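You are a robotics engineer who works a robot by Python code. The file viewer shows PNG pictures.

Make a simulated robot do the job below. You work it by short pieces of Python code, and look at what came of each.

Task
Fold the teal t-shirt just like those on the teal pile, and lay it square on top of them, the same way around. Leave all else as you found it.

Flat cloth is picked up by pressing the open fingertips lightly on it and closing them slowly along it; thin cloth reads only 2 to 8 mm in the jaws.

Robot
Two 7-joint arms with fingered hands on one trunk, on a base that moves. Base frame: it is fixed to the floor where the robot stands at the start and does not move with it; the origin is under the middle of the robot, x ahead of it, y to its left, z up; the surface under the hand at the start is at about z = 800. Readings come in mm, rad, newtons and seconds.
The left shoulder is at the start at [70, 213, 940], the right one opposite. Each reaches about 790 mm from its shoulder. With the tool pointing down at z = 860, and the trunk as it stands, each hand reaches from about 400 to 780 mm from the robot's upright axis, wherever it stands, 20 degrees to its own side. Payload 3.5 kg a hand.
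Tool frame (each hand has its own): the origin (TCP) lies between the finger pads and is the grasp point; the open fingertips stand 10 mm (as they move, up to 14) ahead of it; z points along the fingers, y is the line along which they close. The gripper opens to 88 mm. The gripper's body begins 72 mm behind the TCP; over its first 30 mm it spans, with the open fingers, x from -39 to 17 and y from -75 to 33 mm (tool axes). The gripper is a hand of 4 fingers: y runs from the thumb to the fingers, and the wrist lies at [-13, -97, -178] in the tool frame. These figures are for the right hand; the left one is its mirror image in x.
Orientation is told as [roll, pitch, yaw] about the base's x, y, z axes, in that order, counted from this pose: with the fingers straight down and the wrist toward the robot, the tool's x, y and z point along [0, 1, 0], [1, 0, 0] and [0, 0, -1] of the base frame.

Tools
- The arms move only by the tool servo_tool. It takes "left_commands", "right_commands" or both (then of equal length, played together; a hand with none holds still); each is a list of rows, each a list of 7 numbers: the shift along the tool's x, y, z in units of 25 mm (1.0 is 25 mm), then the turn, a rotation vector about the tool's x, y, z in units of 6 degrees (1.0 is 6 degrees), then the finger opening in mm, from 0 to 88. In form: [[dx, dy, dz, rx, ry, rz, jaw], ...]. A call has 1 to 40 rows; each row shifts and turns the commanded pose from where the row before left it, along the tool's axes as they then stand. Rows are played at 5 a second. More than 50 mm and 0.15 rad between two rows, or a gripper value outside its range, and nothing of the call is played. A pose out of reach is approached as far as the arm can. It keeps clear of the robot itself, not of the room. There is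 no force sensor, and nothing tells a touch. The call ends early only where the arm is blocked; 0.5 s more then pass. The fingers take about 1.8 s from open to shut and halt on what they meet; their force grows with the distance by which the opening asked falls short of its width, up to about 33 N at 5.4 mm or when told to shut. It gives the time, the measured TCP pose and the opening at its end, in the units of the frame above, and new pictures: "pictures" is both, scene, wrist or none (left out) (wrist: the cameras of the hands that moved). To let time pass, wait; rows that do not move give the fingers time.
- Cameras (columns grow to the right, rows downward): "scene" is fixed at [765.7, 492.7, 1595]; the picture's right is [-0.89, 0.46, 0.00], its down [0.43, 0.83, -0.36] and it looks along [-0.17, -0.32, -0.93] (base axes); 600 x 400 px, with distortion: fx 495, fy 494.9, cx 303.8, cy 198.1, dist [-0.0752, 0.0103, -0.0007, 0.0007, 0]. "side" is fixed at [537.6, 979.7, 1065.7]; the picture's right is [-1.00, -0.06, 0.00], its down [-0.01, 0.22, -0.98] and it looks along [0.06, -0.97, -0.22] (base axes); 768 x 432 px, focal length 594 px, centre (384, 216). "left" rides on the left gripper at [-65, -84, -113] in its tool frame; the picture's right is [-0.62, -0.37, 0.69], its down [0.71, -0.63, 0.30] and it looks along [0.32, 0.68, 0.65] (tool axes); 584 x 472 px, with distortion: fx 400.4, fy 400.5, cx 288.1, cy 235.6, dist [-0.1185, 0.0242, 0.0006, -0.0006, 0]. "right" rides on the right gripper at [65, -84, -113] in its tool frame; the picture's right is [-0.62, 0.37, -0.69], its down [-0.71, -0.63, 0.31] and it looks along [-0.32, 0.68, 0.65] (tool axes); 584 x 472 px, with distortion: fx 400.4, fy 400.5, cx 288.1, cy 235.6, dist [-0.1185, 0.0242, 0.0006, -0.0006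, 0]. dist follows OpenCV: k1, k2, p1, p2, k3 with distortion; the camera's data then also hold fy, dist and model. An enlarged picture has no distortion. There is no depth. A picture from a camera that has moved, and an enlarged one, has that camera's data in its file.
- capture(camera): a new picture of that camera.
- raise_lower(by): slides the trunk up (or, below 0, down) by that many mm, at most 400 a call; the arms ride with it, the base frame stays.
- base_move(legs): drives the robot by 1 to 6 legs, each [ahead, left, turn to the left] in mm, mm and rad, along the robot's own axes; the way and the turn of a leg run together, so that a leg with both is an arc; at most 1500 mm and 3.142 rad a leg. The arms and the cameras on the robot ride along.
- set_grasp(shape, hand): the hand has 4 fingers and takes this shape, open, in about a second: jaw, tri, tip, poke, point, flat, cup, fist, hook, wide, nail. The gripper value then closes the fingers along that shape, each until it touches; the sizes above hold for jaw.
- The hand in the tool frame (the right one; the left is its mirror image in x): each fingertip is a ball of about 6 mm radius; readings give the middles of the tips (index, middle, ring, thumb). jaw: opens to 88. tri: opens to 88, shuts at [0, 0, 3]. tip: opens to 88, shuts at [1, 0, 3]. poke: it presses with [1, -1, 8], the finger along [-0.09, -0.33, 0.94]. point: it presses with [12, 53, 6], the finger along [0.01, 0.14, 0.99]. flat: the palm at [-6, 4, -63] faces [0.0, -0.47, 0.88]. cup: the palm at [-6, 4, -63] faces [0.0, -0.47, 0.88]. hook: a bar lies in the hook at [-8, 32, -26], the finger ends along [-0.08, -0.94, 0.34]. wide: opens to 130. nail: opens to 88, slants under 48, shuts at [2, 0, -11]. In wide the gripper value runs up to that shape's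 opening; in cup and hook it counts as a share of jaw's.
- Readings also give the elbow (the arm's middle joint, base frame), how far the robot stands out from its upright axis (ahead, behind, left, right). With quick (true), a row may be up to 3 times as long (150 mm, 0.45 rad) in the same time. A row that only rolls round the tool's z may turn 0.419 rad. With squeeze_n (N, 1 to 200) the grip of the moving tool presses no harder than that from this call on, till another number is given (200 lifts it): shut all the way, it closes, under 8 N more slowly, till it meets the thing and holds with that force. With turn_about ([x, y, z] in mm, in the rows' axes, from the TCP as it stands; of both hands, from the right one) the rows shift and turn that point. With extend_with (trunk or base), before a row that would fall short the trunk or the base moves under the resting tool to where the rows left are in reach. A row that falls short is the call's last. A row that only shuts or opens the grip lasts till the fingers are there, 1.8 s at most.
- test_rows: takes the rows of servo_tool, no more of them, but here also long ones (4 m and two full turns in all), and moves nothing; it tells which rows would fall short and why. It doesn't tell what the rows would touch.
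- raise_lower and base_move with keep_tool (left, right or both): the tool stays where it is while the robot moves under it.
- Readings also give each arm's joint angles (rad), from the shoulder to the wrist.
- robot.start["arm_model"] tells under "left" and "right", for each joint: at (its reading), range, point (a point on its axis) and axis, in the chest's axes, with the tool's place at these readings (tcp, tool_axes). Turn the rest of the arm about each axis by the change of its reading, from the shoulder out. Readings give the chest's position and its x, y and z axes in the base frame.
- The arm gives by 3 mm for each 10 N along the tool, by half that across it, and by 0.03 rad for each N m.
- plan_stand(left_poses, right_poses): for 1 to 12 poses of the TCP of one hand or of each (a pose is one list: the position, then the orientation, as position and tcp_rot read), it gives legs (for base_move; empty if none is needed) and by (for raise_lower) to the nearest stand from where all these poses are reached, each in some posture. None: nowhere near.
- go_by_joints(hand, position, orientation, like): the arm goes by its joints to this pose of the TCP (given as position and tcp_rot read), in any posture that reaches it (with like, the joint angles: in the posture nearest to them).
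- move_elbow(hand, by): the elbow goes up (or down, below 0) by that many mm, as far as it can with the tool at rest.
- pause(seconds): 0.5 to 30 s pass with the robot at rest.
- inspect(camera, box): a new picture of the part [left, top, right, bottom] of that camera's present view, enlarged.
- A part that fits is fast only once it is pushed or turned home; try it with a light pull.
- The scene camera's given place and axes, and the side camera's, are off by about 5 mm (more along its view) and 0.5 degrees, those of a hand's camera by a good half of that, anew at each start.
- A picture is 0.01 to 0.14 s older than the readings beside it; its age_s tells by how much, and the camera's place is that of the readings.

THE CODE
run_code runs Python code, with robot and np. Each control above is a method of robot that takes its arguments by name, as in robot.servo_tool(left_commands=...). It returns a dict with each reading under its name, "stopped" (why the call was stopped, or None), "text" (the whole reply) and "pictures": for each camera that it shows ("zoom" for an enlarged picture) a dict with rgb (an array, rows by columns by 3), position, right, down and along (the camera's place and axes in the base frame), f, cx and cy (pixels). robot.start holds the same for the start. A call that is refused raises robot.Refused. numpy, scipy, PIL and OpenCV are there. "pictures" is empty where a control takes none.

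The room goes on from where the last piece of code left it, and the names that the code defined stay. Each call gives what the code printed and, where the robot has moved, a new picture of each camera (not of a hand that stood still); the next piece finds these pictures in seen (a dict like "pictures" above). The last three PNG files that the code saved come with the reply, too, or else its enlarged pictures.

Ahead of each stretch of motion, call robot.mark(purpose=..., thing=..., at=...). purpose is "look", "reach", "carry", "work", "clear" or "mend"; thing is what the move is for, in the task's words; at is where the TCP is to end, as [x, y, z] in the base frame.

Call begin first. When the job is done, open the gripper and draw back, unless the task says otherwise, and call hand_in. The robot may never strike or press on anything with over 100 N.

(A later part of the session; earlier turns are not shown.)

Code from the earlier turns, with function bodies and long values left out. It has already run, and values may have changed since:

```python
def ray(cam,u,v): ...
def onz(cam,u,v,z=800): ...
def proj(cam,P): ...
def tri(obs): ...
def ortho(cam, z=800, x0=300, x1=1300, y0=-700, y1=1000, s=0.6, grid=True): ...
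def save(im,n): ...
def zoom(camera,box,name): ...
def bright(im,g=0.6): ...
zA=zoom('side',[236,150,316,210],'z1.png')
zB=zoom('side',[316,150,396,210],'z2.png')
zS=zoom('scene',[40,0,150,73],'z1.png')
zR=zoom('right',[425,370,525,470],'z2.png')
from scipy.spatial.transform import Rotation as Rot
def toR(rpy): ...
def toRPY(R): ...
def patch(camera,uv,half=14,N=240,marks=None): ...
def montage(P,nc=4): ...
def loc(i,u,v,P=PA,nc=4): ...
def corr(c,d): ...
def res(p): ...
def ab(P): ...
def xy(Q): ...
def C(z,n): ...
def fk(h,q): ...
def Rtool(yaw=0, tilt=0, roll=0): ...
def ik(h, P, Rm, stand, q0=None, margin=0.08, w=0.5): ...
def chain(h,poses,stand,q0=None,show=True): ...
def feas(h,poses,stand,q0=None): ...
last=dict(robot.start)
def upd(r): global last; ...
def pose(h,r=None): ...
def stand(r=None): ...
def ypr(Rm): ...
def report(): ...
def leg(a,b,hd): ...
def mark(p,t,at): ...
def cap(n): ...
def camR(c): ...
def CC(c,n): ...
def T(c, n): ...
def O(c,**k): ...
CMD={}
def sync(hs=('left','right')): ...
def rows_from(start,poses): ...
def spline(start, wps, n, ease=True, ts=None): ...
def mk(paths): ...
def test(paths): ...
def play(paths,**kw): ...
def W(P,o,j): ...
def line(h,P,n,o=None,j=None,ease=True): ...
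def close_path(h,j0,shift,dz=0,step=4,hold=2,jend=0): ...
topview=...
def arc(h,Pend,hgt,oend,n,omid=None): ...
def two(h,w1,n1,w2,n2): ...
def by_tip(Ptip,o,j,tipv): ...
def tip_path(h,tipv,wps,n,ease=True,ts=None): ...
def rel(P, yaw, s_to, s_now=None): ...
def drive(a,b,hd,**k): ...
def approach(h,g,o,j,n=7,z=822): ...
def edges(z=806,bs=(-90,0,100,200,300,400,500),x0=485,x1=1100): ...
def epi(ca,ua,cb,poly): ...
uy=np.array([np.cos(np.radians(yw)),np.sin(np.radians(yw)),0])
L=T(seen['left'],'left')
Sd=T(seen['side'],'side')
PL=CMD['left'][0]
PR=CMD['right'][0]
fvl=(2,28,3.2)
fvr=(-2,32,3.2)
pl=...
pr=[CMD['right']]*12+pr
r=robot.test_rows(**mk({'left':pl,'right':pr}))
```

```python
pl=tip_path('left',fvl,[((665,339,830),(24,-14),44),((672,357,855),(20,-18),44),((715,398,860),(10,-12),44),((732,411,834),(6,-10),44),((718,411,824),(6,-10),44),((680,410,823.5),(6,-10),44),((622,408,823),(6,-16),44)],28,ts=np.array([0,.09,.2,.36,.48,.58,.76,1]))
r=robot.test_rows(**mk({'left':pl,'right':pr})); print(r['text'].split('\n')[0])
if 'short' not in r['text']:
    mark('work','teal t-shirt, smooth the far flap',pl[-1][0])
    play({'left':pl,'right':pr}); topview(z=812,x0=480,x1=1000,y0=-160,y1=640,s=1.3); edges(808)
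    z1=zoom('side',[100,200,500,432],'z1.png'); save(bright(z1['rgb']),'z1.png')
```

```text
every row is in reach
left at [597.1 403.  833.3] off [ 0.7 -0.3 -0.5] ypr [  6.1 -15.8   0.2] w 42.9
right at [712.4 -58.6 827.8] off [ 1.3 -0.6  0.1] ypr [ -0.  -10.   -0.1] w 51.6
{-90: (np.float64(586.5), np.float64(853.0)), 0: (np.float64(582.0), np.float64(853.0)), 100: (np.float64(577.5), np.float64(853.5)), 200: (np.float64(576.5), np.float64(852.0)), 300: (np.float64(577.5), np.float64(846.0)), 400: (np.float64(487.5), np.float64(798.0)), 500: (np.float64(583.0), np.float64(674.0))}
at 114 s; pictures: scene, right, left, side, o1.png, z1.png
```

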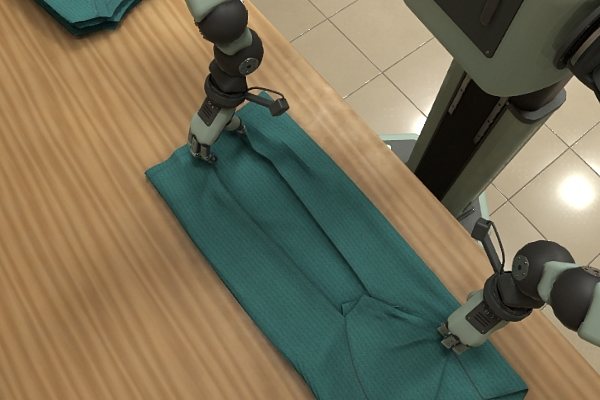

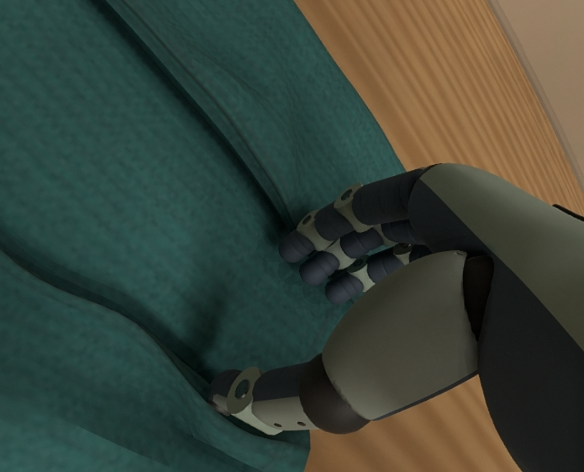

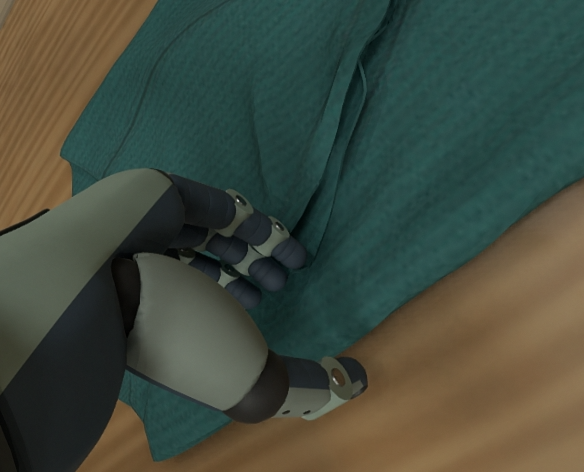

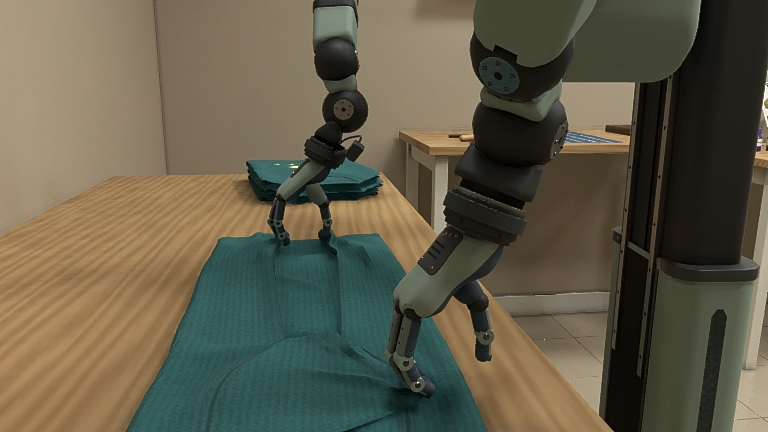

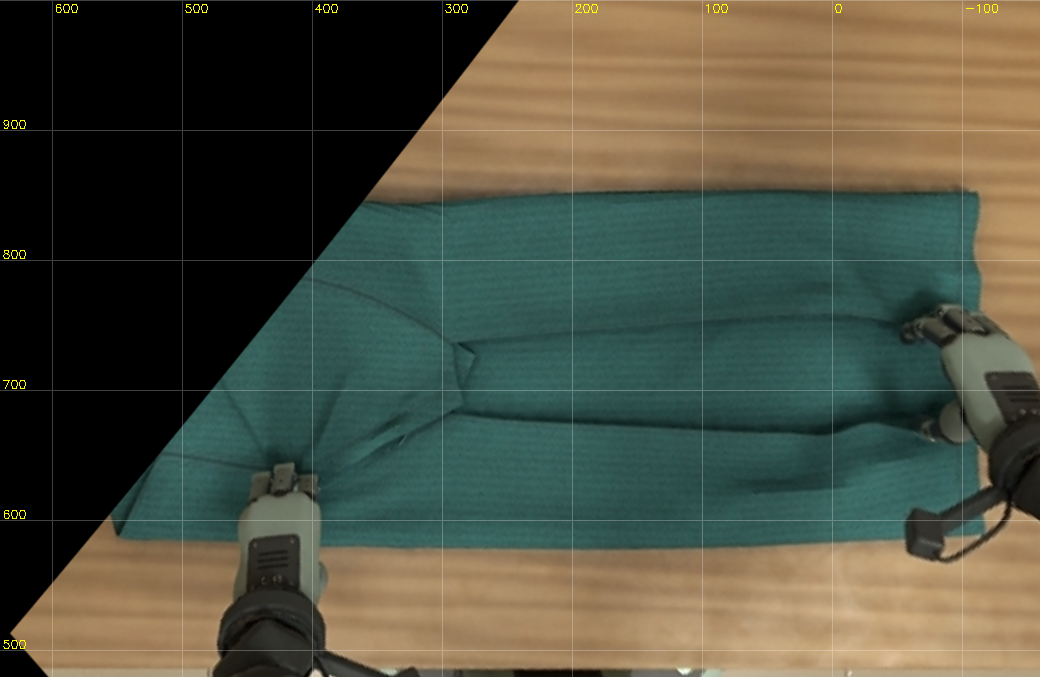

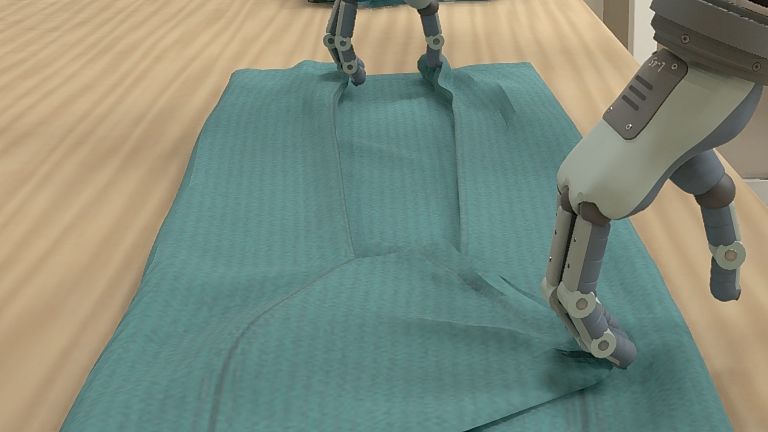

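```python
import re
def relpose(p,s):
    P,Rm,j=p; sn=stand(); M=Rot.from_euler('z',sn[2]-s[2],degrees=True).as_matrix()
    return (M@(np.array(P,float)-[s[0],s[1],0])+[sn[0],sn[1],0]+[0,0,(sn[3]-s[3]) if len(s)>3 else 0],M@Rm,j)
def vtest(segs,show=False):
    # segs: list of (stand,[left poses],[right poses]) ; tested as if the base stood there
    L_=[];R_=[]
    for s,l,r_ in segs: L_+=[relpose(p,s) for p in l]; R_+=[relpose(p,s) for p in r_]
    try: r=robot.test_rows(**mk({'left':L_,'right':R_}))
    except robot.Refused as e: return 'refused '+str(e)
    t=[x for x in r['text'].split('\n') if 'fingertips at' not in x]
    return ' | '.join(x if show else re.sub(r';[^;]*(reaches the last|in reach with|with extend_with)[^;)]*','',x) for x in t)
bs=[-85,-20,45,110,175,240,305,370]
for hd,yl,yr,b0 in [(0,-90,90,100),(0,-90,90,0),(15,-90,90,50),(15,-70,90,50),(30,70,90,-250),(45,80,95,-330),(60,80,95,-380)]:
    s=(330,b0,hd)
    l=[W((640,b0+200,900),((yl+hd)/2,0),44)]+[W((622,b,812+min(b+85,170)),(yl,0),44) for b in bs]
    r_=[W((780,b0-100 if hd<20 else b0+150,900),((yr+hd)/2,0),44)]+[W((818,b,812+min(b+85,170)),(yr,0),44) for b in bs]
    print((hd,yl,yr,b0),vtest([(s,l,r_)]))
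```

```text
(0, -90, 90, 100) left hand would fall short: row 1 (row 1: joint 4 at its end (1 is at the shoulder); short by 119.0 mm and 0.873 rad) | right hand would fall short: row 9 (row 9: joint 2 at its end (1 is at the shoulder); short by 32.0 mm and 0.0 rad; it does with the base 100.0 mm ahead and 0.0 to the left; it does with the tool turned by [0.209, -0.175, 0.0] rad about the base axes)
(0, -90, 90, 0) left hand would fall short: row 1 (row 1: joint 4 at its end (1 is at the shoulder); short by 119.0 mm and 0.873 rad) | right hand would fall short: row 8, 9 (row 8: joint 2 at its end (1 is at the shoulder); short by 66.0 mm and 0.0 rad; it does with the base 141.0 mm ahead and 141.0 to the left)
(15, -90, 90, 50) left hand would fall short: row 1 (row 1: joint 4 at its end (1 is at the shoulder); short by 198.0 mm and 1.012 rad)
(15, -70, 90, 50) left hand would fall short: row 1 (row 1: joint 4 at its end (1 is at the shoulder); short by 205.0 mm and 0.89 rad)
(30, 70, 90, -250) left hand would fall short: row 1, 2 (row 1: joint 4 at its end (1 is at the shoulder); short by 302.0 mm and 0.297 rad) | right hand would fall short: row 7, 8, 9 (row 7: joint 2 at its end (1 is at the shoulder); short by 60.0 mm and 0.0 rad; it does with the base 212.0 mm ahead and 212.0 to the left)
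(45, 80, 95, -330) left hand would fall short: row 1, 2 (row 1: joint 4 at its end (1 is at the shoulder); short by 387.0 mm and 0.297 rad) | right hand would fall short: row 6, 7, 8, 9 (row 6: the arm is stretched; short by 12.0 mm and 0.0 rad; it does with the base 300.0 mm ahead and 0.0 to the left)
(60, 80, 95, -380) left hand would fall short: row 1, 2, 8, 9 (row 1: joint 4 at its end (1 is at the shoulder); short by 467.0 mm and 0.279 rad; it does with the base 100.0 mm ahead and 0.0 to the left) | right hand would fall short: row 7, 8, 9 (row 7: the arm is stretched; short by 61.0 mm and 0.0 rad; it does with the base 300.0 mm ahead and 0.0 to the left)
at 114 s; pictures: scene, side
```

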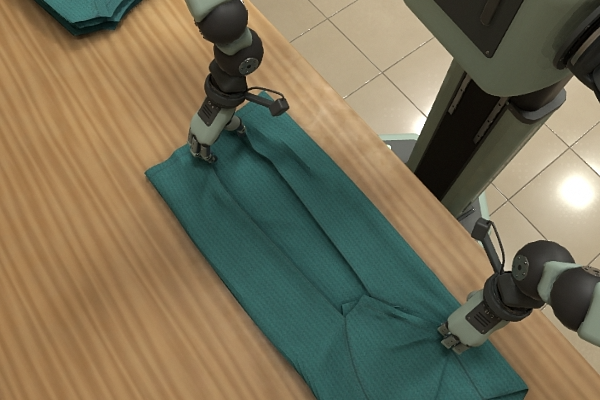

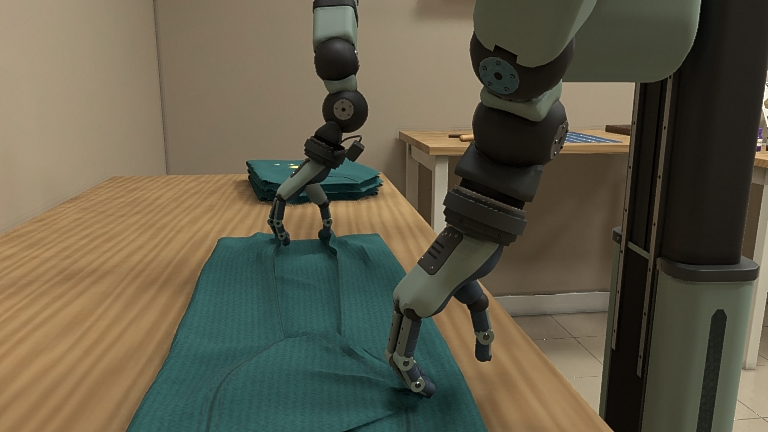

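```python
path=[(-78,810),(-40,850),(30,920),(110,995),(210,1050),(300,985),(390,900),(478,830),(540,830)]
for hd,b0,a0 in [(15,100,330),(15,150,330),(20,100,330),(25,80,330),(10,180,330),(20,130,345),(25,100,345)]:
    s=(a0,b0,hd)
    l=[W((720,b0+200,900),(-20,0),44)]+[W((615,b,z),(-90,0),44) for b,z in path]
    r_=[W((800,b0-150,900),(30,0),44)]+[W((808,b,z),(90,0),44) for b,z in path]
    print((hd,b0,a0),vtest([(s,l,r_)]))
```

```text
(15, 100, 330) right hand would fall short: row 9, 10 (row 9: joint 2 at its end (1 is at the shoulder); short by 68.0 mm and 0.0 rad; it does with the base 141.0 mm ahead and 141.0 to the left)
(15, 150, 330) left hand would fall short: row 2, 3 (row 2: the arm would meet the robot's body; short by 46.0 mm and 0.122 rad) | right hand would fall short: row 9, 10 (row 9: joint 2 at its end (1 is at the shoulder); short by 16.0 mm and 0.0 rad; it does with the base 71.0 mm ahead and 71.0 to the left)
(20, 100, 330) left hand would fall short: row 2 (row 2: the arm would meet the robot's body; short by 22.0 mm and 0.07 rad) | right hand would fall short: row 9, 10 (row 9: joint 2 at its end (1 is at the shoulder); short by 36.0 mm and 0.0 rad; it does with the base 71.0 mm ahead and 71.0 to the left and the trunk moved by -150.0)
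(25, 80, 330) left hand would fall short: row 2 (row 2: the arm would meet the robot's body; short by 11.0 mm and 0.035 rad) | right hand would fall short: row 9, 10 (row 9: the arm would meet the robot's body; short by 28.0 mm and 0.0 rad; it does with the base 100.0 mm ahead and 0.0 to the left and the trunk moved by -150.0)
(10, 180, 330) left hand would fall short: row 2, 3 (row 2: the arm would meet the robot's body; short by 34.0 mm and 0.087 rad) | right hand would fall short: row 9, 10 (row 9: joint 2 at its end (1 is at the shoulder); short by 19.0 mm and 0.0 rad; it does with the base 71.0 mm ahead and 71.0 to the left)
(20, 130, 345) left hand would fall short: row 2, 3 (row 2: the arm would meet the robot's body; short by 35.0 mm and 0.105 rad) | right hand would fall short: row 10 (row 10: joint 2 at its end (1 is at the shoulder); short by 60.0 mm and 0.0 rad; it does with the base 71.0 mm ahead and 71.0 to the left)
(25, 100, 345) left hand would fall short: row 2, 3 (row 2: the arm would meet the robot's body; short by 44.0 mm and 0.14 rad) | right hand would fall short: row 10 (row 10: joint 2 at its end (1 is at the shoulder); short by 62.0 mm and 0.0 rad; it does with the base 71.0 mm ahead and 71.0 to the left)
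at 114 s; pictures: scene, side
```

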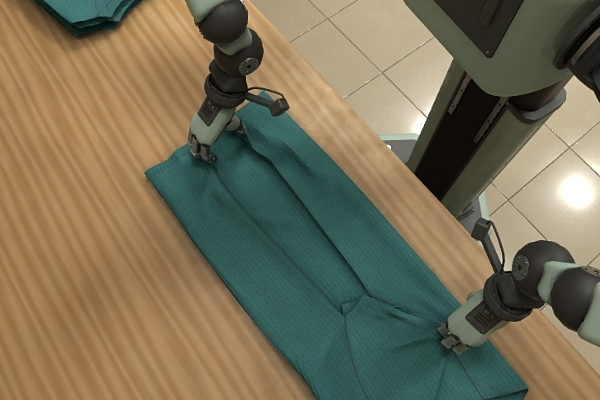

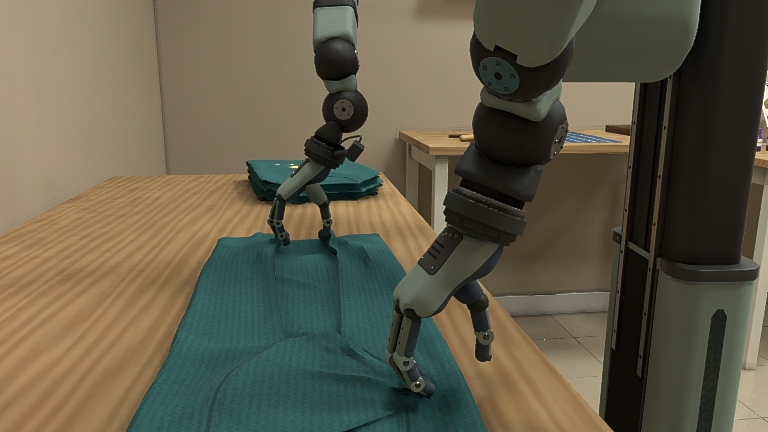

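```python
L=T(seen['left'],'left'); Rr=T(seen['right'],'right')
print('shoulder near',onz(L,155,461,806),'neck near?',onz(L,120,400,803),'shoulder far',onz(L,62,153,808))
Sc=T(seen['scene'],'scene'); print('sh near',onz(Sc,527,392,808),'hem near',onz(Sc,264,91,810),'hem far',onz(Sc,145,173,810))
s3=(330,70,15); s4=(330,250,15)
hL=relpose(W((616,-72,875),(-90,1.5),54),s3); hR=relpose(W((808,-72,875),(90,1.5),54),s3); print(hL[0],ypr(hL[1]),hR[0],ypr(hR[1]))
pl=spline(CMD['left'],[((615,410,862),(0,-18),44),((690,330,900),(-35,-8),48),((660,80,900),(-80,0),54),(hL[0],ypr(hL[1]),54)],24)
pr=spline(CMD['right'],[((718,-60,862),(4,-8),52),((770,-110,895),(25,-4),54),((760,-160,895),(50,0),54),(hR[0],ypr(hR[1]),54)],24,ts=np.array([0,.15,.4,.7,1]))
sn=stand()
up=[(-72,808),(-40,850),(30,915),(115,975)]; dn_=[(295,975),(390,895),(478,830),(560,830)]
print(vtest([(sn,pl,pr),(s3,[W((616,b,z),(-90,0),44) for b,z in up],[W((808,b,z),(90,0),44) for b,z in up]),(s4,[W((616,b,z),(-90,0),44) for b,z in dn_],[W((808,b,z),(90,0),44) for b,z in dn_])]))
print(np.abs(np.array(rows_from(CMD['left'],pl))).max(0))
```

```text
shoulder near [592.4 561.5 806. ] neck near? [641.2 580.2 803. ] shoulder far [863.3 552.7 808. ]
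sh near [591.1 553.6 808. ] hem near [ 589.1 -115.4  810. ] hem far [ 851.5 -110.5  810. ]
[ 547.3 -101.4  875. ] [-110.9    1.5    0. ] [ 726.7 -170.   875. ] [69.1  1.5  0. ]
every row is in reach
[ 0.9  1.2  0.7  0.5  0.3  1.3 54. ]
at 114 s; pictures: scene, side
```

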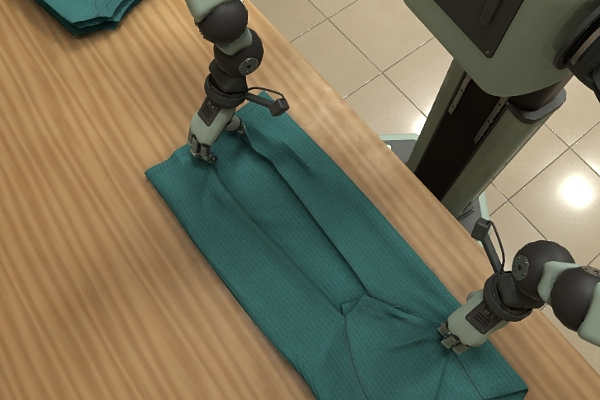

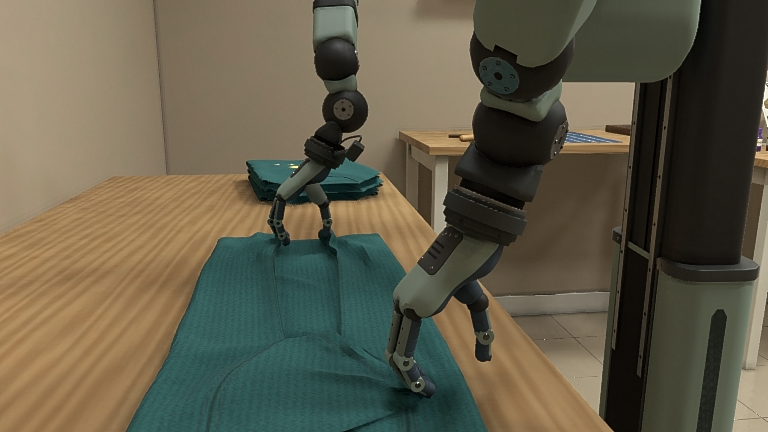

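```python
mark('reach','teal t-shirt, hem corners',(616,-72,810))
play({'left':pl,'right':pr})
V2={n:cap(n) for n in('left','right','scene')}
drive(*s3)
topview(z=810,x0=480,x1=1000,y0=-200,y1=640,s=1.2)
save(np.hstack([V2['left']['rgb'],V2['right']['rgb']]),'v1.png')
```

```text
Traceback (most recent call last):
  File "code59", line 3, in <module>
    play({'left':pl,'right':pr})
    ~~~~^^^^^^^^^^^^^^^^^^^^^^^^
  File "code13", line 38, in play
    r=upd(robot.servo_tool(**mk(paths),**kw))
          ~~~~~~~~~~~~~~~~^^^^^^^^^^^^^^^^^^
Refused: row 6 steps farther than a row can; nothing moved
at 114 s; pictures: scene, side
```

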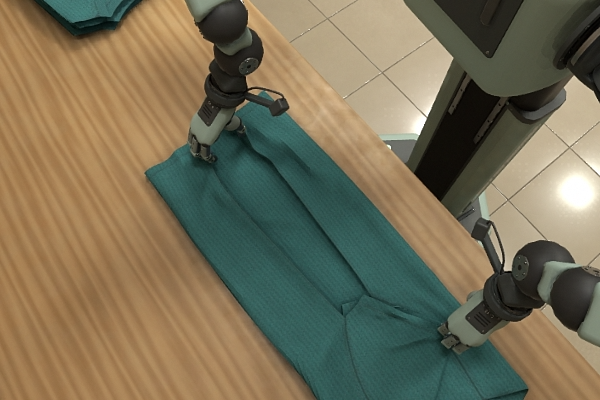

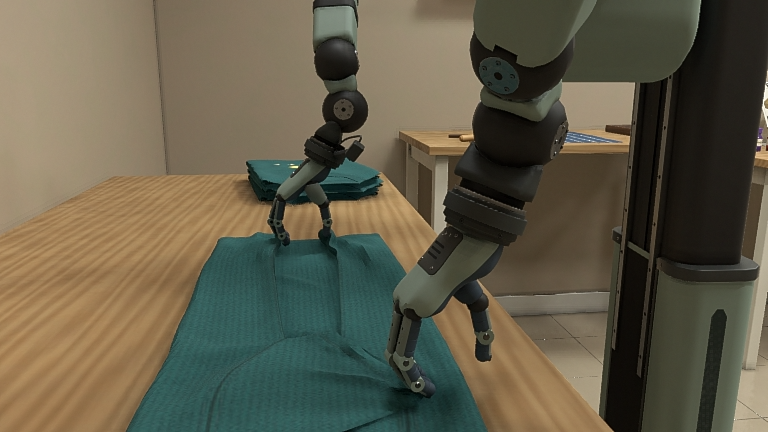

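```python
def steps(paths):
    for h,p in paths.items():
        a=np.array(rows_from(CMD[h],p)); print(h,'max mm %.0f rad %.3f'%(np.linalg.norm(a[:,:3],axis=1).max()*25,np.linalg.norm(a[:,3:6],axis=1).max()*np.radians(6)))
pl=spline(CMD['left'],[((615,410,862),(0,-18),44),((690,330,900),(-35,-8),48),((660,80,900),(-80,0),54),(hL[0],ypr(hL[1]),54)],27)
pr=spline(CMD['right'],[((718,-60,862),(4,-8),52),((770,-110,895),(25,-4),54),((760,-160,895),(50,0),54),(hR[0],ypr(hR[1]),54)],27,ts=np.array([0,.15,.4,.7,1]))
steps({'left':pl,'right':pr})
mark('reach','teal t-shirt, hem corners',(616,-72,810))
play({'left':pl,'right':pr})
V2={n:cap(n) for n in('left','right','scene')}
drive(*s3)
topview(z=810,x0=480,x1=1000,y0=-200,y1=640,s=1.2)
save(np.hstack([V2['left']['rgb'],V2['right']['rgb']]),'v1.png')
```

```text
left max mm 31 rad 0.135
right max mm 18 rad 0.078
left at [ 547.5 -102.6  873.1] off [ 0.2 -1.2 -1.9] ypr [-110.7    1.3    0. ] w 53.1
right at [ 727.7 -170.7  874.4] off [ 0.9 -0.7 -0.6] ypr [68.9  1.5  0. ] w 54.2
stand [ 332.1   72.5   14.9 1219.9] t 122.5
left [616.1 -68.5 873.1] [-89.9   1.3  -0.1] w 53.1 q [1.64, -0.28, 1.04, 1.73, 0.35, 0.11, -1.46]
right [809.4 -69.8 875.4] [89.8  1.3 -0.1] w 54.2 q [2.11, 0.75, 0.05, 1.82, -0.24, -0.4, -1.84]
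at 122 s; pictures: scene, right, left, side, o1.png, v1.png
```

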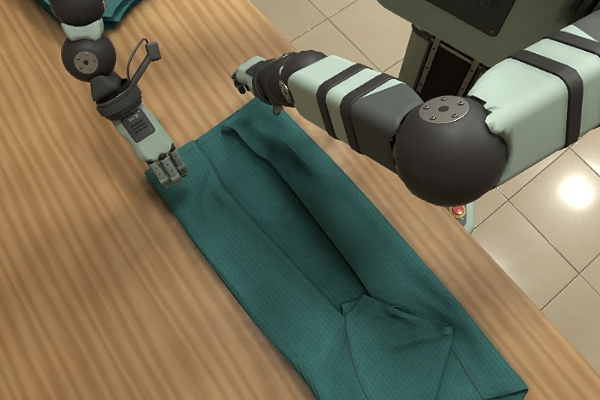

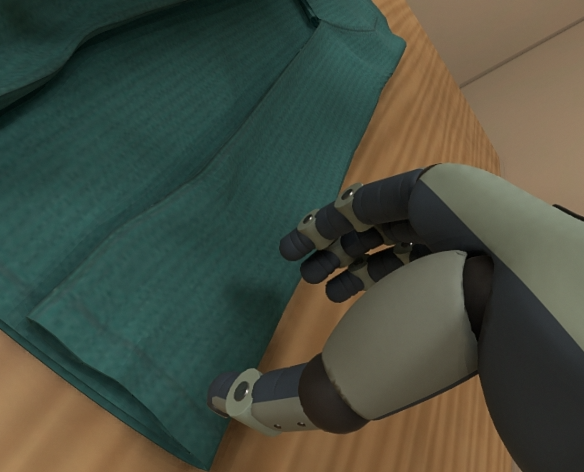

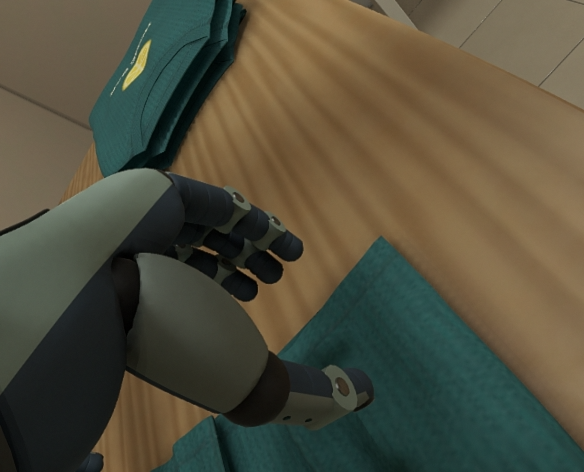

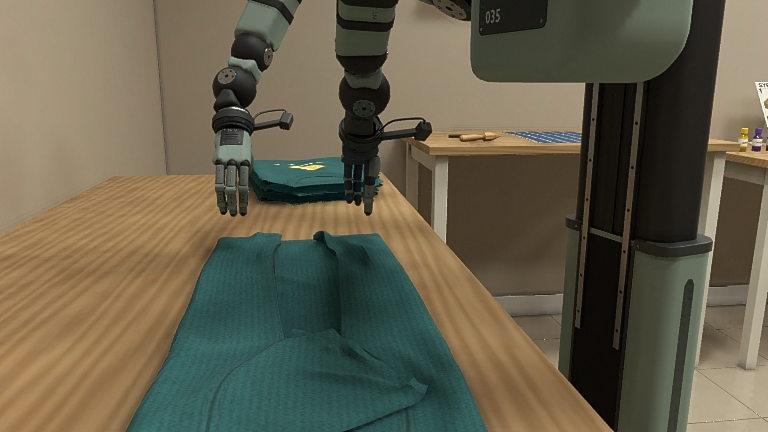

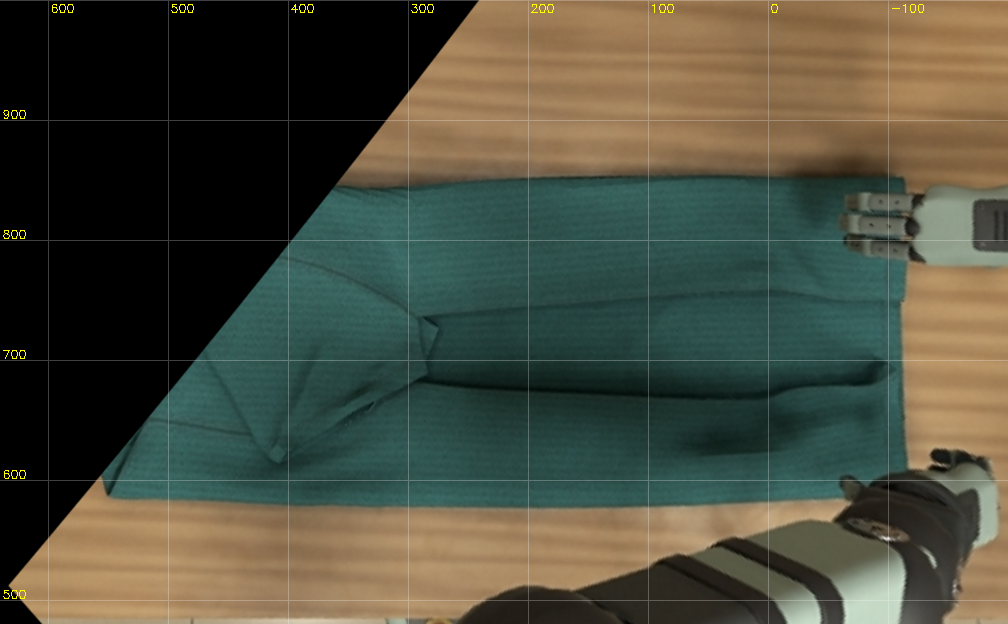

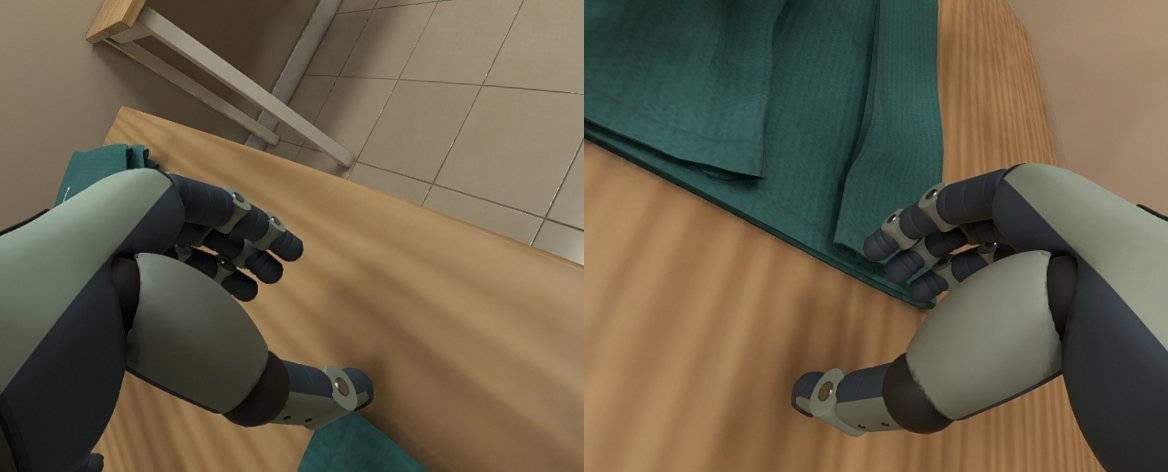

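```python
zP=zoom('left',[70,0,290,178],'z1.png'); save(bright(zP['rgb'],0.5),'z1.png')
zQ=zoom('left',[175,0,275,80],'z2.png'); save(bright(zQ['rgb'],0.45),'z2.png')
L=T(seen['left'],'left'); Rr=T(seen['right'],'right')
print('near',onz(L,381,236,810),onz(L,280,352,810),onz(L,584,455,808))
print('far body',onz(Rr,0,328,803),onz(Rr,190,465,803),'flap',onz(Rr,29,317,812),onz(Rr,120,385,815),onz(Rr,208,468,810), 'side', onz(Rr,260,365,810))
print('far shoulder',onz(Rr,405,42,808))
```

```text
near [ 592.7 -115.2  810. ] [ 686.3 -108.4  810. ] [584.8  14.4 808. ]
far body [ 746.7 -116.7  803. ] [ 850.1 -114.7  803. ] flap [ 751.2 -109.1  812. ] [ 795.9 -108.2  815. ] [ 855.4 -112.9  810. ] side [856.9 -53.6 810. ]
far shoulder [849.3 582.2 808. ]
at 122 s; pictures: z1.png, z2.png
```

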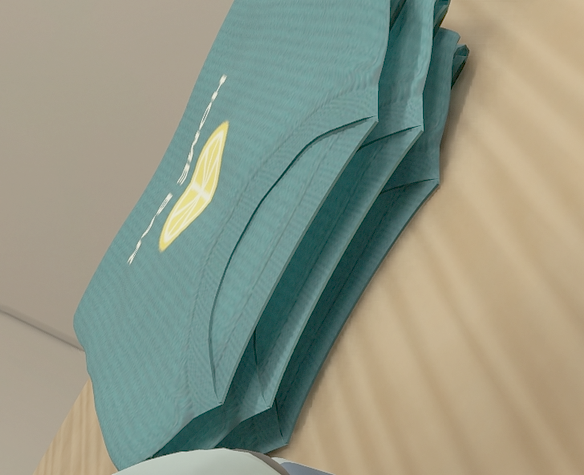

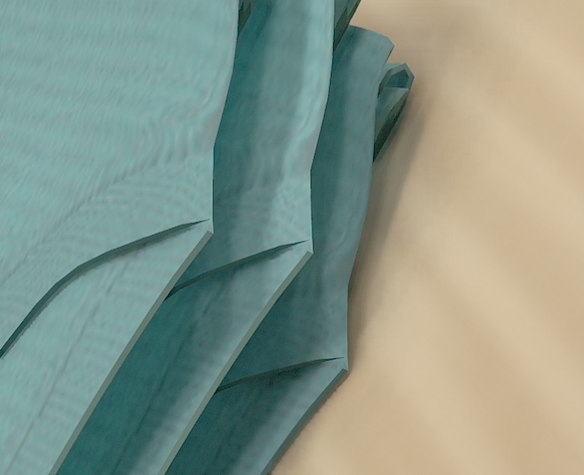

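```python
cP=T(zP,'left'); cQ=T(zQ,'left'); A_=T(zA,'side'); B_=T(zB,'side'); S_=T(zS,'scene'); R_=T(zR,'right'); V2L=T(V2['left'],'left')
pp={}
for k,o in {'nN3':[(cQ,213,230),(B_,410,240),(R_,274,368)],'nN1':[(cQ,348,370),(B_,393,365),(R_,145,344)],'nF3':[(cP,223,403),(A_,520,266),(S_,391,98)],'nF1':[(cP,286,446),(A_,501,392),(S_,408,169)],
 'shN1':[(cQ,392,43),(B_,550,292)],'hemN1':[(cQ,412,73),(B_,542,316)],'foldF3':[(cP,76,320),(A_,175,78)],'foldN3':[(V2L,72,152),(B_,300,48)],'shN3':[(V2L,127,146),(B_,562,172)],'shF3':[(cP,120,468),(A_,286,220),(S_,178,128)]}.items():
    p,e=tri(o); pp[k]=p; print(k,p,np.round(e,1))
print('hemN1 on z',onz(cQ,412,73,805),'shN1 on z',onz(cQ,392,43,815))
for ang in(10,12):
    RP=Rot.from_euler('z',ang,degrees=True).as_matrix(); o0=(pp['nN3']+pp['nF3'])/2; o0[2]=0
    print(ang,o0,{k:((v-o0)@RP).round().tolist() for k,v in pp.items()})
save(bright(O(L,z=853,x0=480,x1=950,y0=-900,y1=-350,s=1.6),0.5),'o3.png')
```

```text
nN3 [ 588.5 -452.   842.5] [2.9 1.4 1.6]
nN1 [ 593.8 -454.3  802.6] [3.4 1.5 2. ]
nF3 [ 730.9 -416.9  843.3] [1.3 0.5 0.8]
nF1 [ 737.6 -420.4  805.1] [1.4 0.3 1.3]
shN1 [ 540.  -478.8  821.5] [0.1 0.1]
hemN1 [ 541.6 -485.2  812.5] [0. 0.]
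foldF3 [ 856.5 -740.4  858. ] [1.3 1.3]
foldN3 [ 597.5 -769.8  865.5] [1.3 1.3]
shN3 [ 536.1 -480.6  859.9] [0.1 0.1]
shF3 [ 800.  -443.4  855.9] [2.8 1.5 1.4]
hemN1 on z [ 541.1 -507.2  805. ] shN1 on z [ 539.5 -498.7  815. ]
10 [ 659.7 -434.4    0. ] {'nN3': [-73.0, -5.0, 842.0], 'nN1': [-68.0, -8.0, 803.0], 'nF3': [73.0, 5.0, 843.0], 'nF1': [79.0, 0.0, 805.0], 'shN1': [-126.0, -23.0, 821.0], 'hemN1': [-125.0, -30.0, 812.0], 'foldF3': [141.0, -335.0, 858.0], 'foldN3': [-120.0, -319.0, 865.0], 'shN3': [-130.0, -24.0, 860.0], 'shF3': [137.0, -33.0, 856.0]}
12 [ 659.7 -434.4    0. ] {'nN3': [-73.0, -2.0, 842.0], 'nN1': [-69.0, -6.0, 803.0], 'nF3': [73.0, 2.0, 843.0], 'nF1': [79.0, -2.0, 805.0], 'shN1': [-126.0, -18.0, 821.0], 'hemN1': [-126.0, -25.0, 812.0], 'foldF3': [129.0, -340.0, 858.0], 'foldN3': [-131.0, -315.0, 865.0], 'shN3': [-130.0, -19.0, 860.0], 'shF3': [135.0, -38.0, 856.0]}
at 122 s; pictures: o3.png
```

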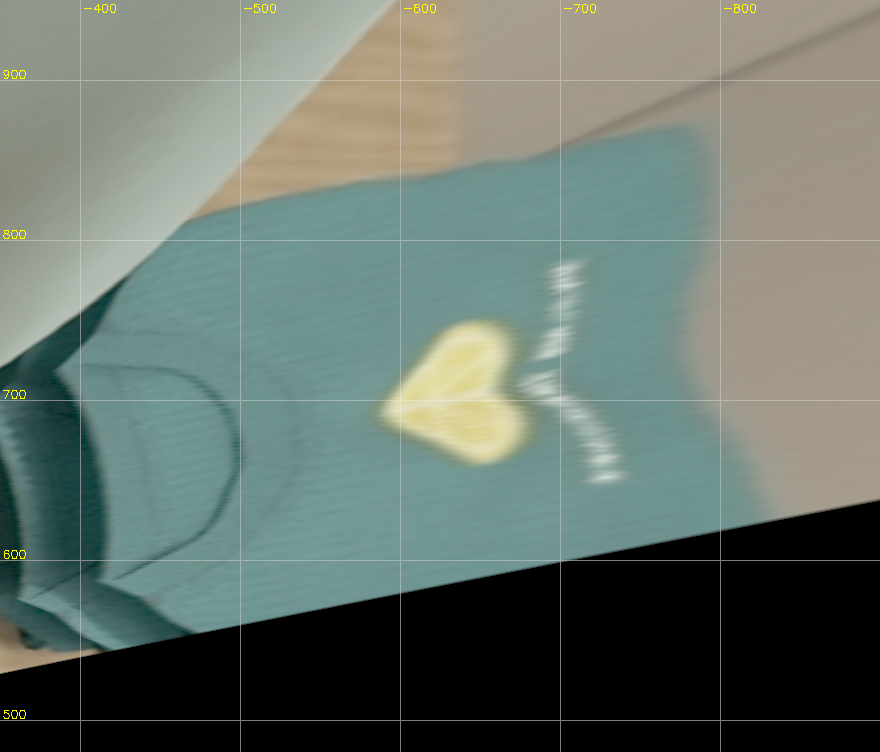

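```python
for h in('left','right'): CMD[h]=(CMD[h][0],CMD[h][1],54.)
mark('reach','teal t-shirt, hem corners',(620,-72,810))
paths={}
for h,g,o,z,sh in(('left',(620,-72),(-90,1.5),809.5,-20),('right',(812,-68),(90,1.5),809,15)):
    d=spline(CMD[h],[((*g,826),o,54),((*g,z),o,54)],9,ts=np.array([0,.62,1])); sv=CMD[h]; CMD[h]=d[-1]; paths[h]=d+[d[-1]]+close_path(h,54,sh,0,hold=1); CMD[h]=sv
steps(paths)
play(paths,squeeze_n=22); print(last['left_fingertips'], last['right_fingertips'])
z1=zoom('left',[180,170,440,420],'z1.png'); z2=zoom('right',[130,190,400,440],'z1.png'); save(bright(np.hstack([z1['rgb'],z2['rgb']])),'z1.png')
z3=zoom('side',[200,190,410,290],'z3.png'); save(bright(z3['rgb']),'z3.png')
topview(z=810,x0=480,x1=1000,y0=-200,y1=640,s=1.2)
```

```text
left max mm 11 rad 0.001
right max mm 12 rad 0.002
left at [619.2 -56.2 813.4] off [-0.8 -4.2  4.4] ypr [-90.   2.   0.] w 9.7
right at [812.9 -52.3 811.9] off [0.9 0.7 2.5] ypr [89.7  1.7 -0.3] w 9.9
[[-4.1, 11.3, 2.8], [9.2, 10.7, 3.2], [23.9, 7.9, 0.7], [-0.6, -4.5, 0.2]] [[6.0, 9.1, 2.6], [-9.2, 9.8, 2.4], [-23.5, 8.6, 0.4], [1.1, -7.4, 0.6]]
at 128 s; pictures: scene, right, left, side, z1.png, z3.png, o1.png
```

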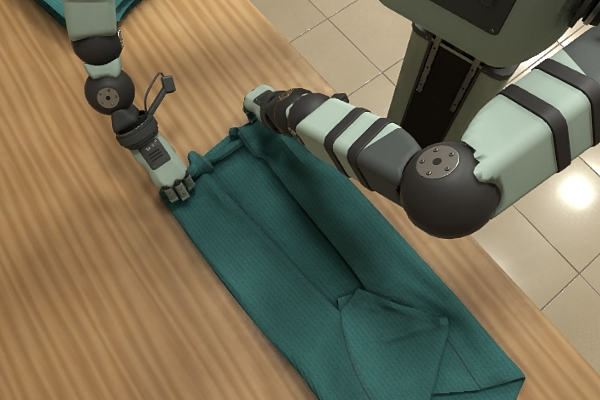

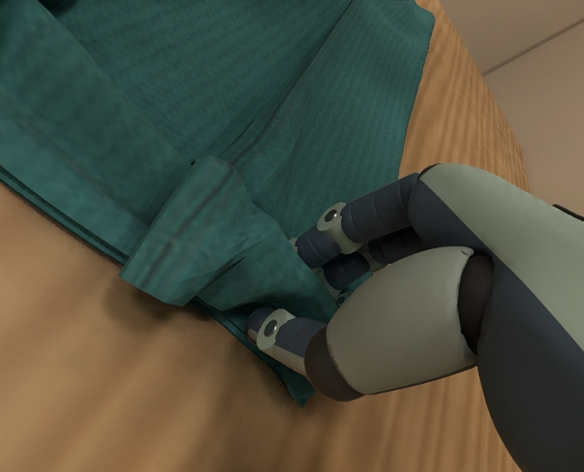

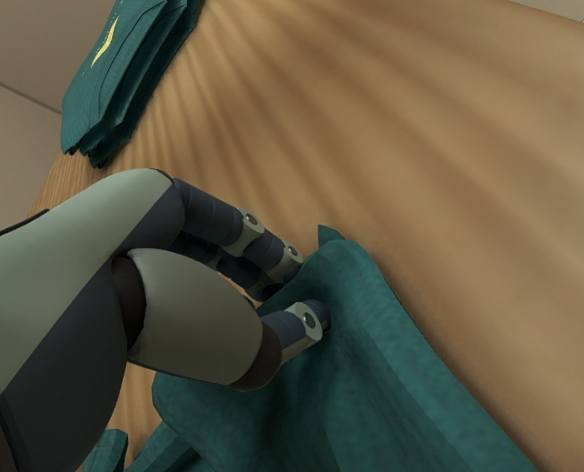

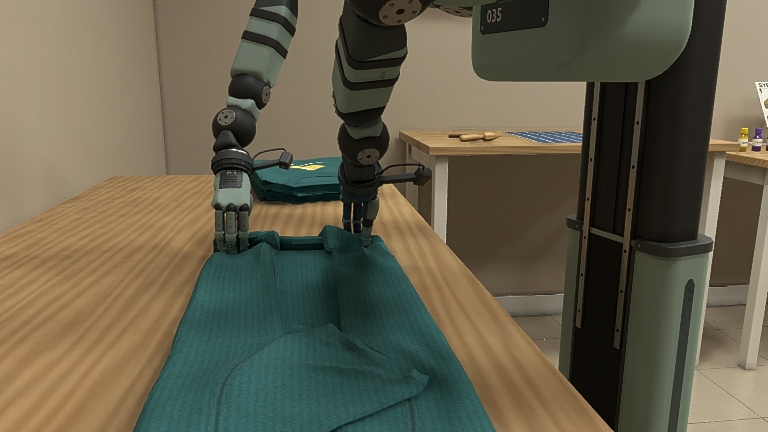

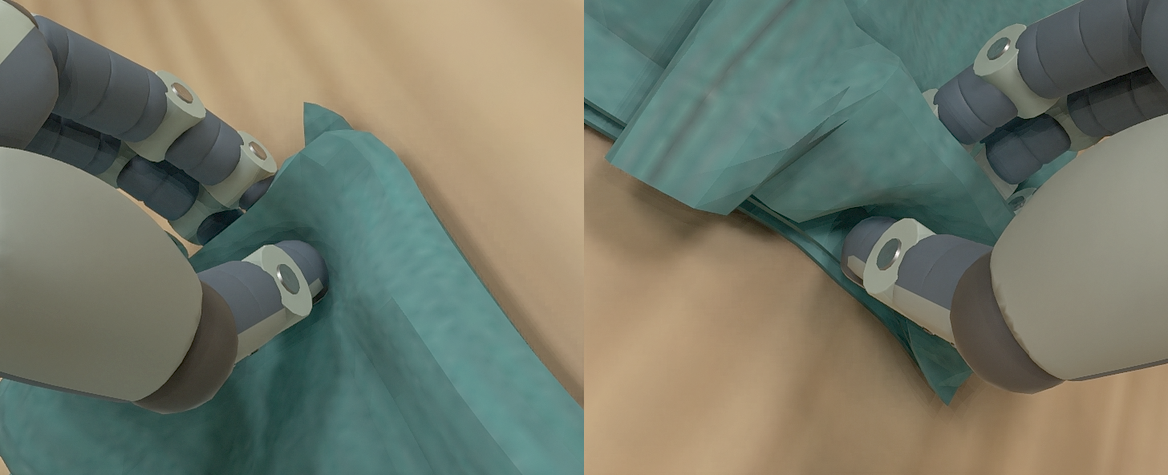

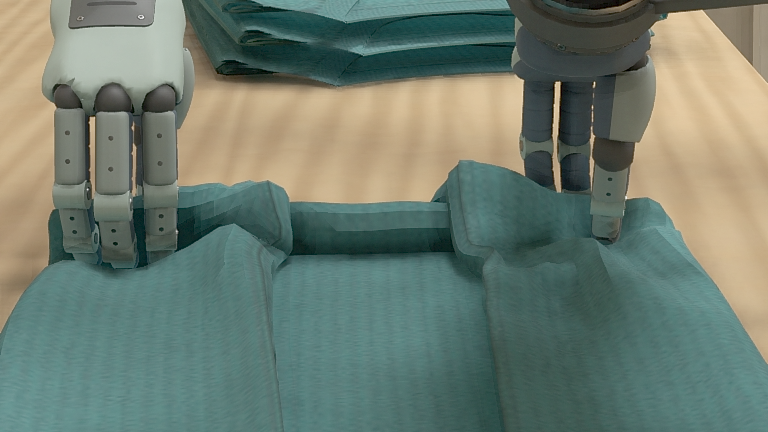

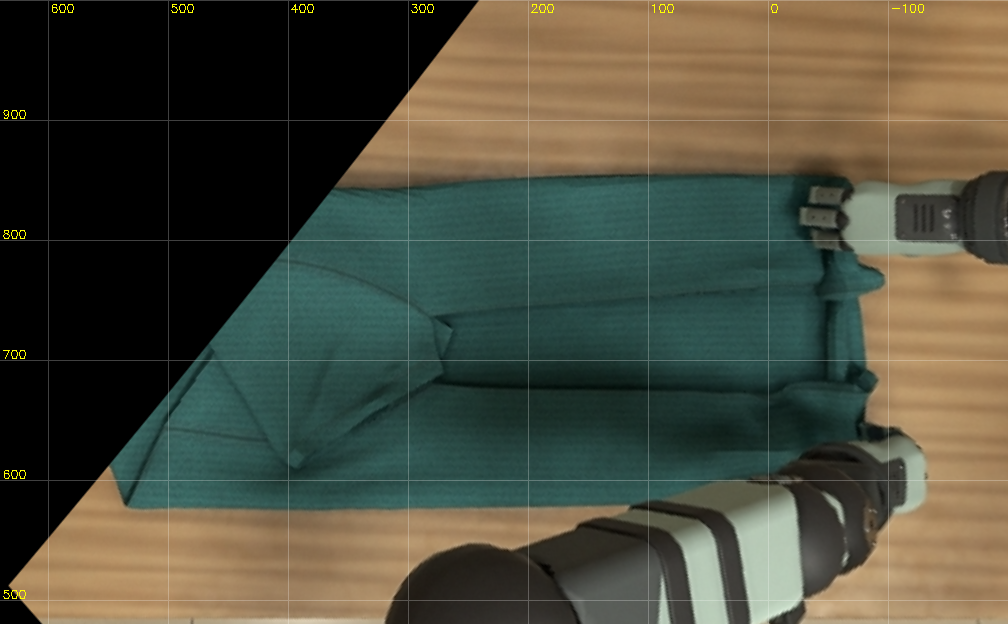

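```python
mark('work','teal t-shirt, fold the hem up to the shoulders',(613,420,848))
pl=spline(CMD['left'],[((619,-46,836),(-90,2),0),((618,20,898),(-90,4),0),((617,100,952),(-90,5),0)],11)
pr=spline(CMD['right'],[((812,-44,836),(90,1),0),((812,22,898),(90,0),0),((811,102,952),(90,0),0)],11)
play({'left':pl,'right':pr})
z3=zoom('side',[150,60,470,330],'z3.png'); save(bright(z3['rgb']),'z3.png')
if min(last['left_width'],last['right_width'])>5:
    s=stand(); upd(robot.base_move(legs=[leg(s[0]-2,s[1]+178,s[2])])); sync(); report()
```

```text
left at [618.3  99.6 952.9] off [ 1.3 -0.4  0.9] ypr [-90.    4.8   0.1] w 7.0
right at [812.  101.4 951.8] off [ 1.  -0.6 -0.2] ypr [89.8 -0.  -0.1] w 4.9
at 131 s; pictures: scene, right, left, side, z3.png
```

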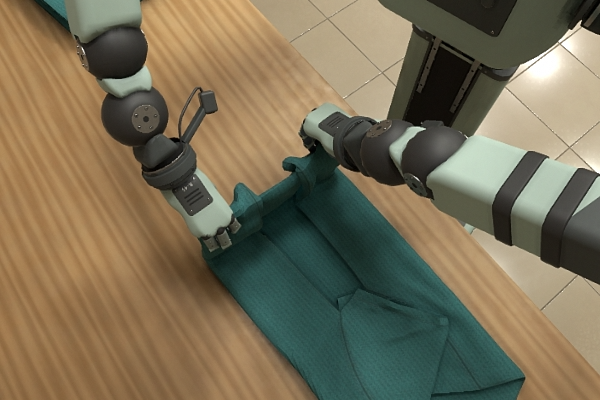

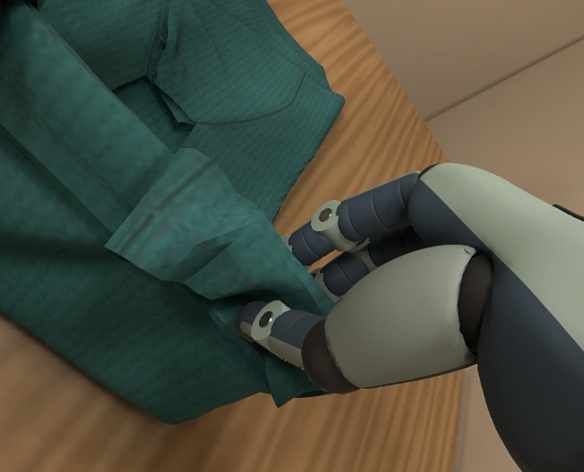

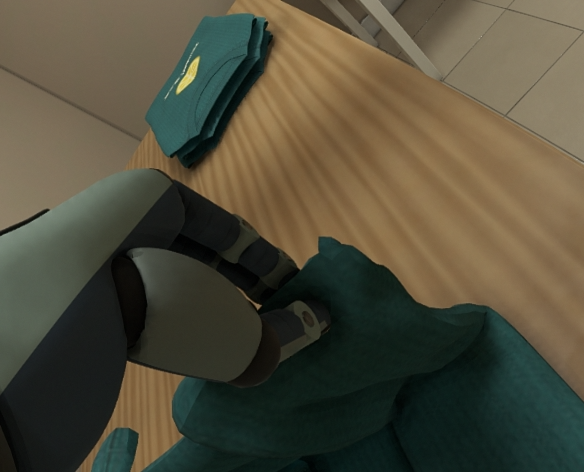

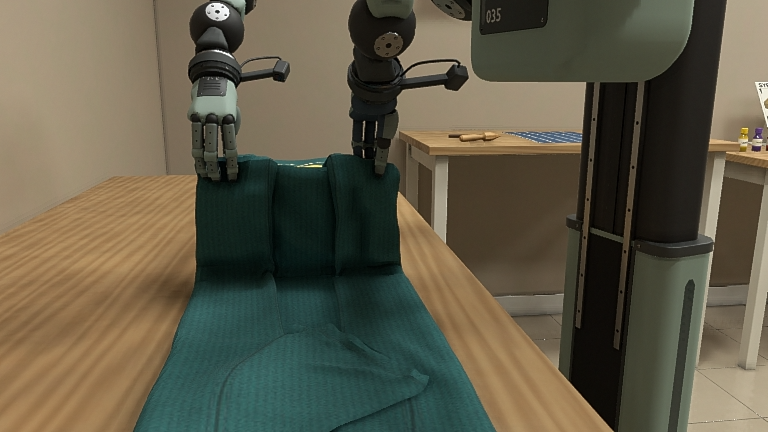

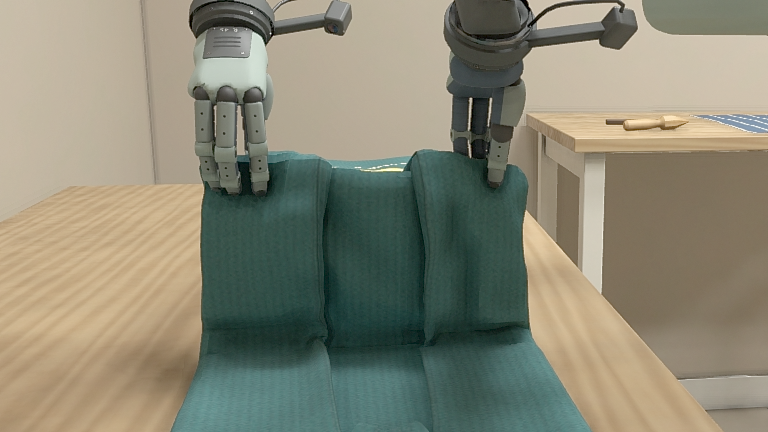

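```python
print(last['left_fingertips'], last['right_fingertips'])
zP2=zoom('left',[130,0,290,178],'z1.png'); save(bright(zP2['rgb'],0.5),'z1.png')
s=stand(); upd(robot.base_move(legs=[leg(s[0]-2,s[1]+178,s[2])])); sync(); report()
print(last['left_fingertips'], last['right_fingertips'])
```

```text
[[-0.9, 11.6, 2.9], [9.2, 10.5, 2.7], [22.7, 5.5, 1.3], [0.4, -3.1, 0.0]] [[9.2, 9.2, 4.2], [-9.9, 8.3, 3.4], [-23.2, 4.9, 0.5], [5.6, -6.9, 1.5]]
stand [ 330.4  252.2   14.9 1221. ] t 133.5
left [614.6 277.6 953.4] [-90.2   4.9  -0.1] w 7.0 q [1.82, 0.39, 1.07, 2.22, 0.39, -0.01, -1.66]
right [808.9 279.8 951.3] [89.8 -0.1 -0.1] w 4.9 q [2.17, 0.42, 0.4, 1.86, -0.08, -0.26, -1.42]
[[-0.9, 11.6, 2.9], [9.2, 10.5, 2.7], [22.7, 5.5, 1.3], [0.4, -3.1, 0.0]] [[9.2, 9.2, 4.2], [-9.9, 8.3, 3.4], [-23.2, 4.9, 0.5], [5.6, -6.9, 1.5]]
at 133 s; pictures: scene, right, left, side, z1.png
```

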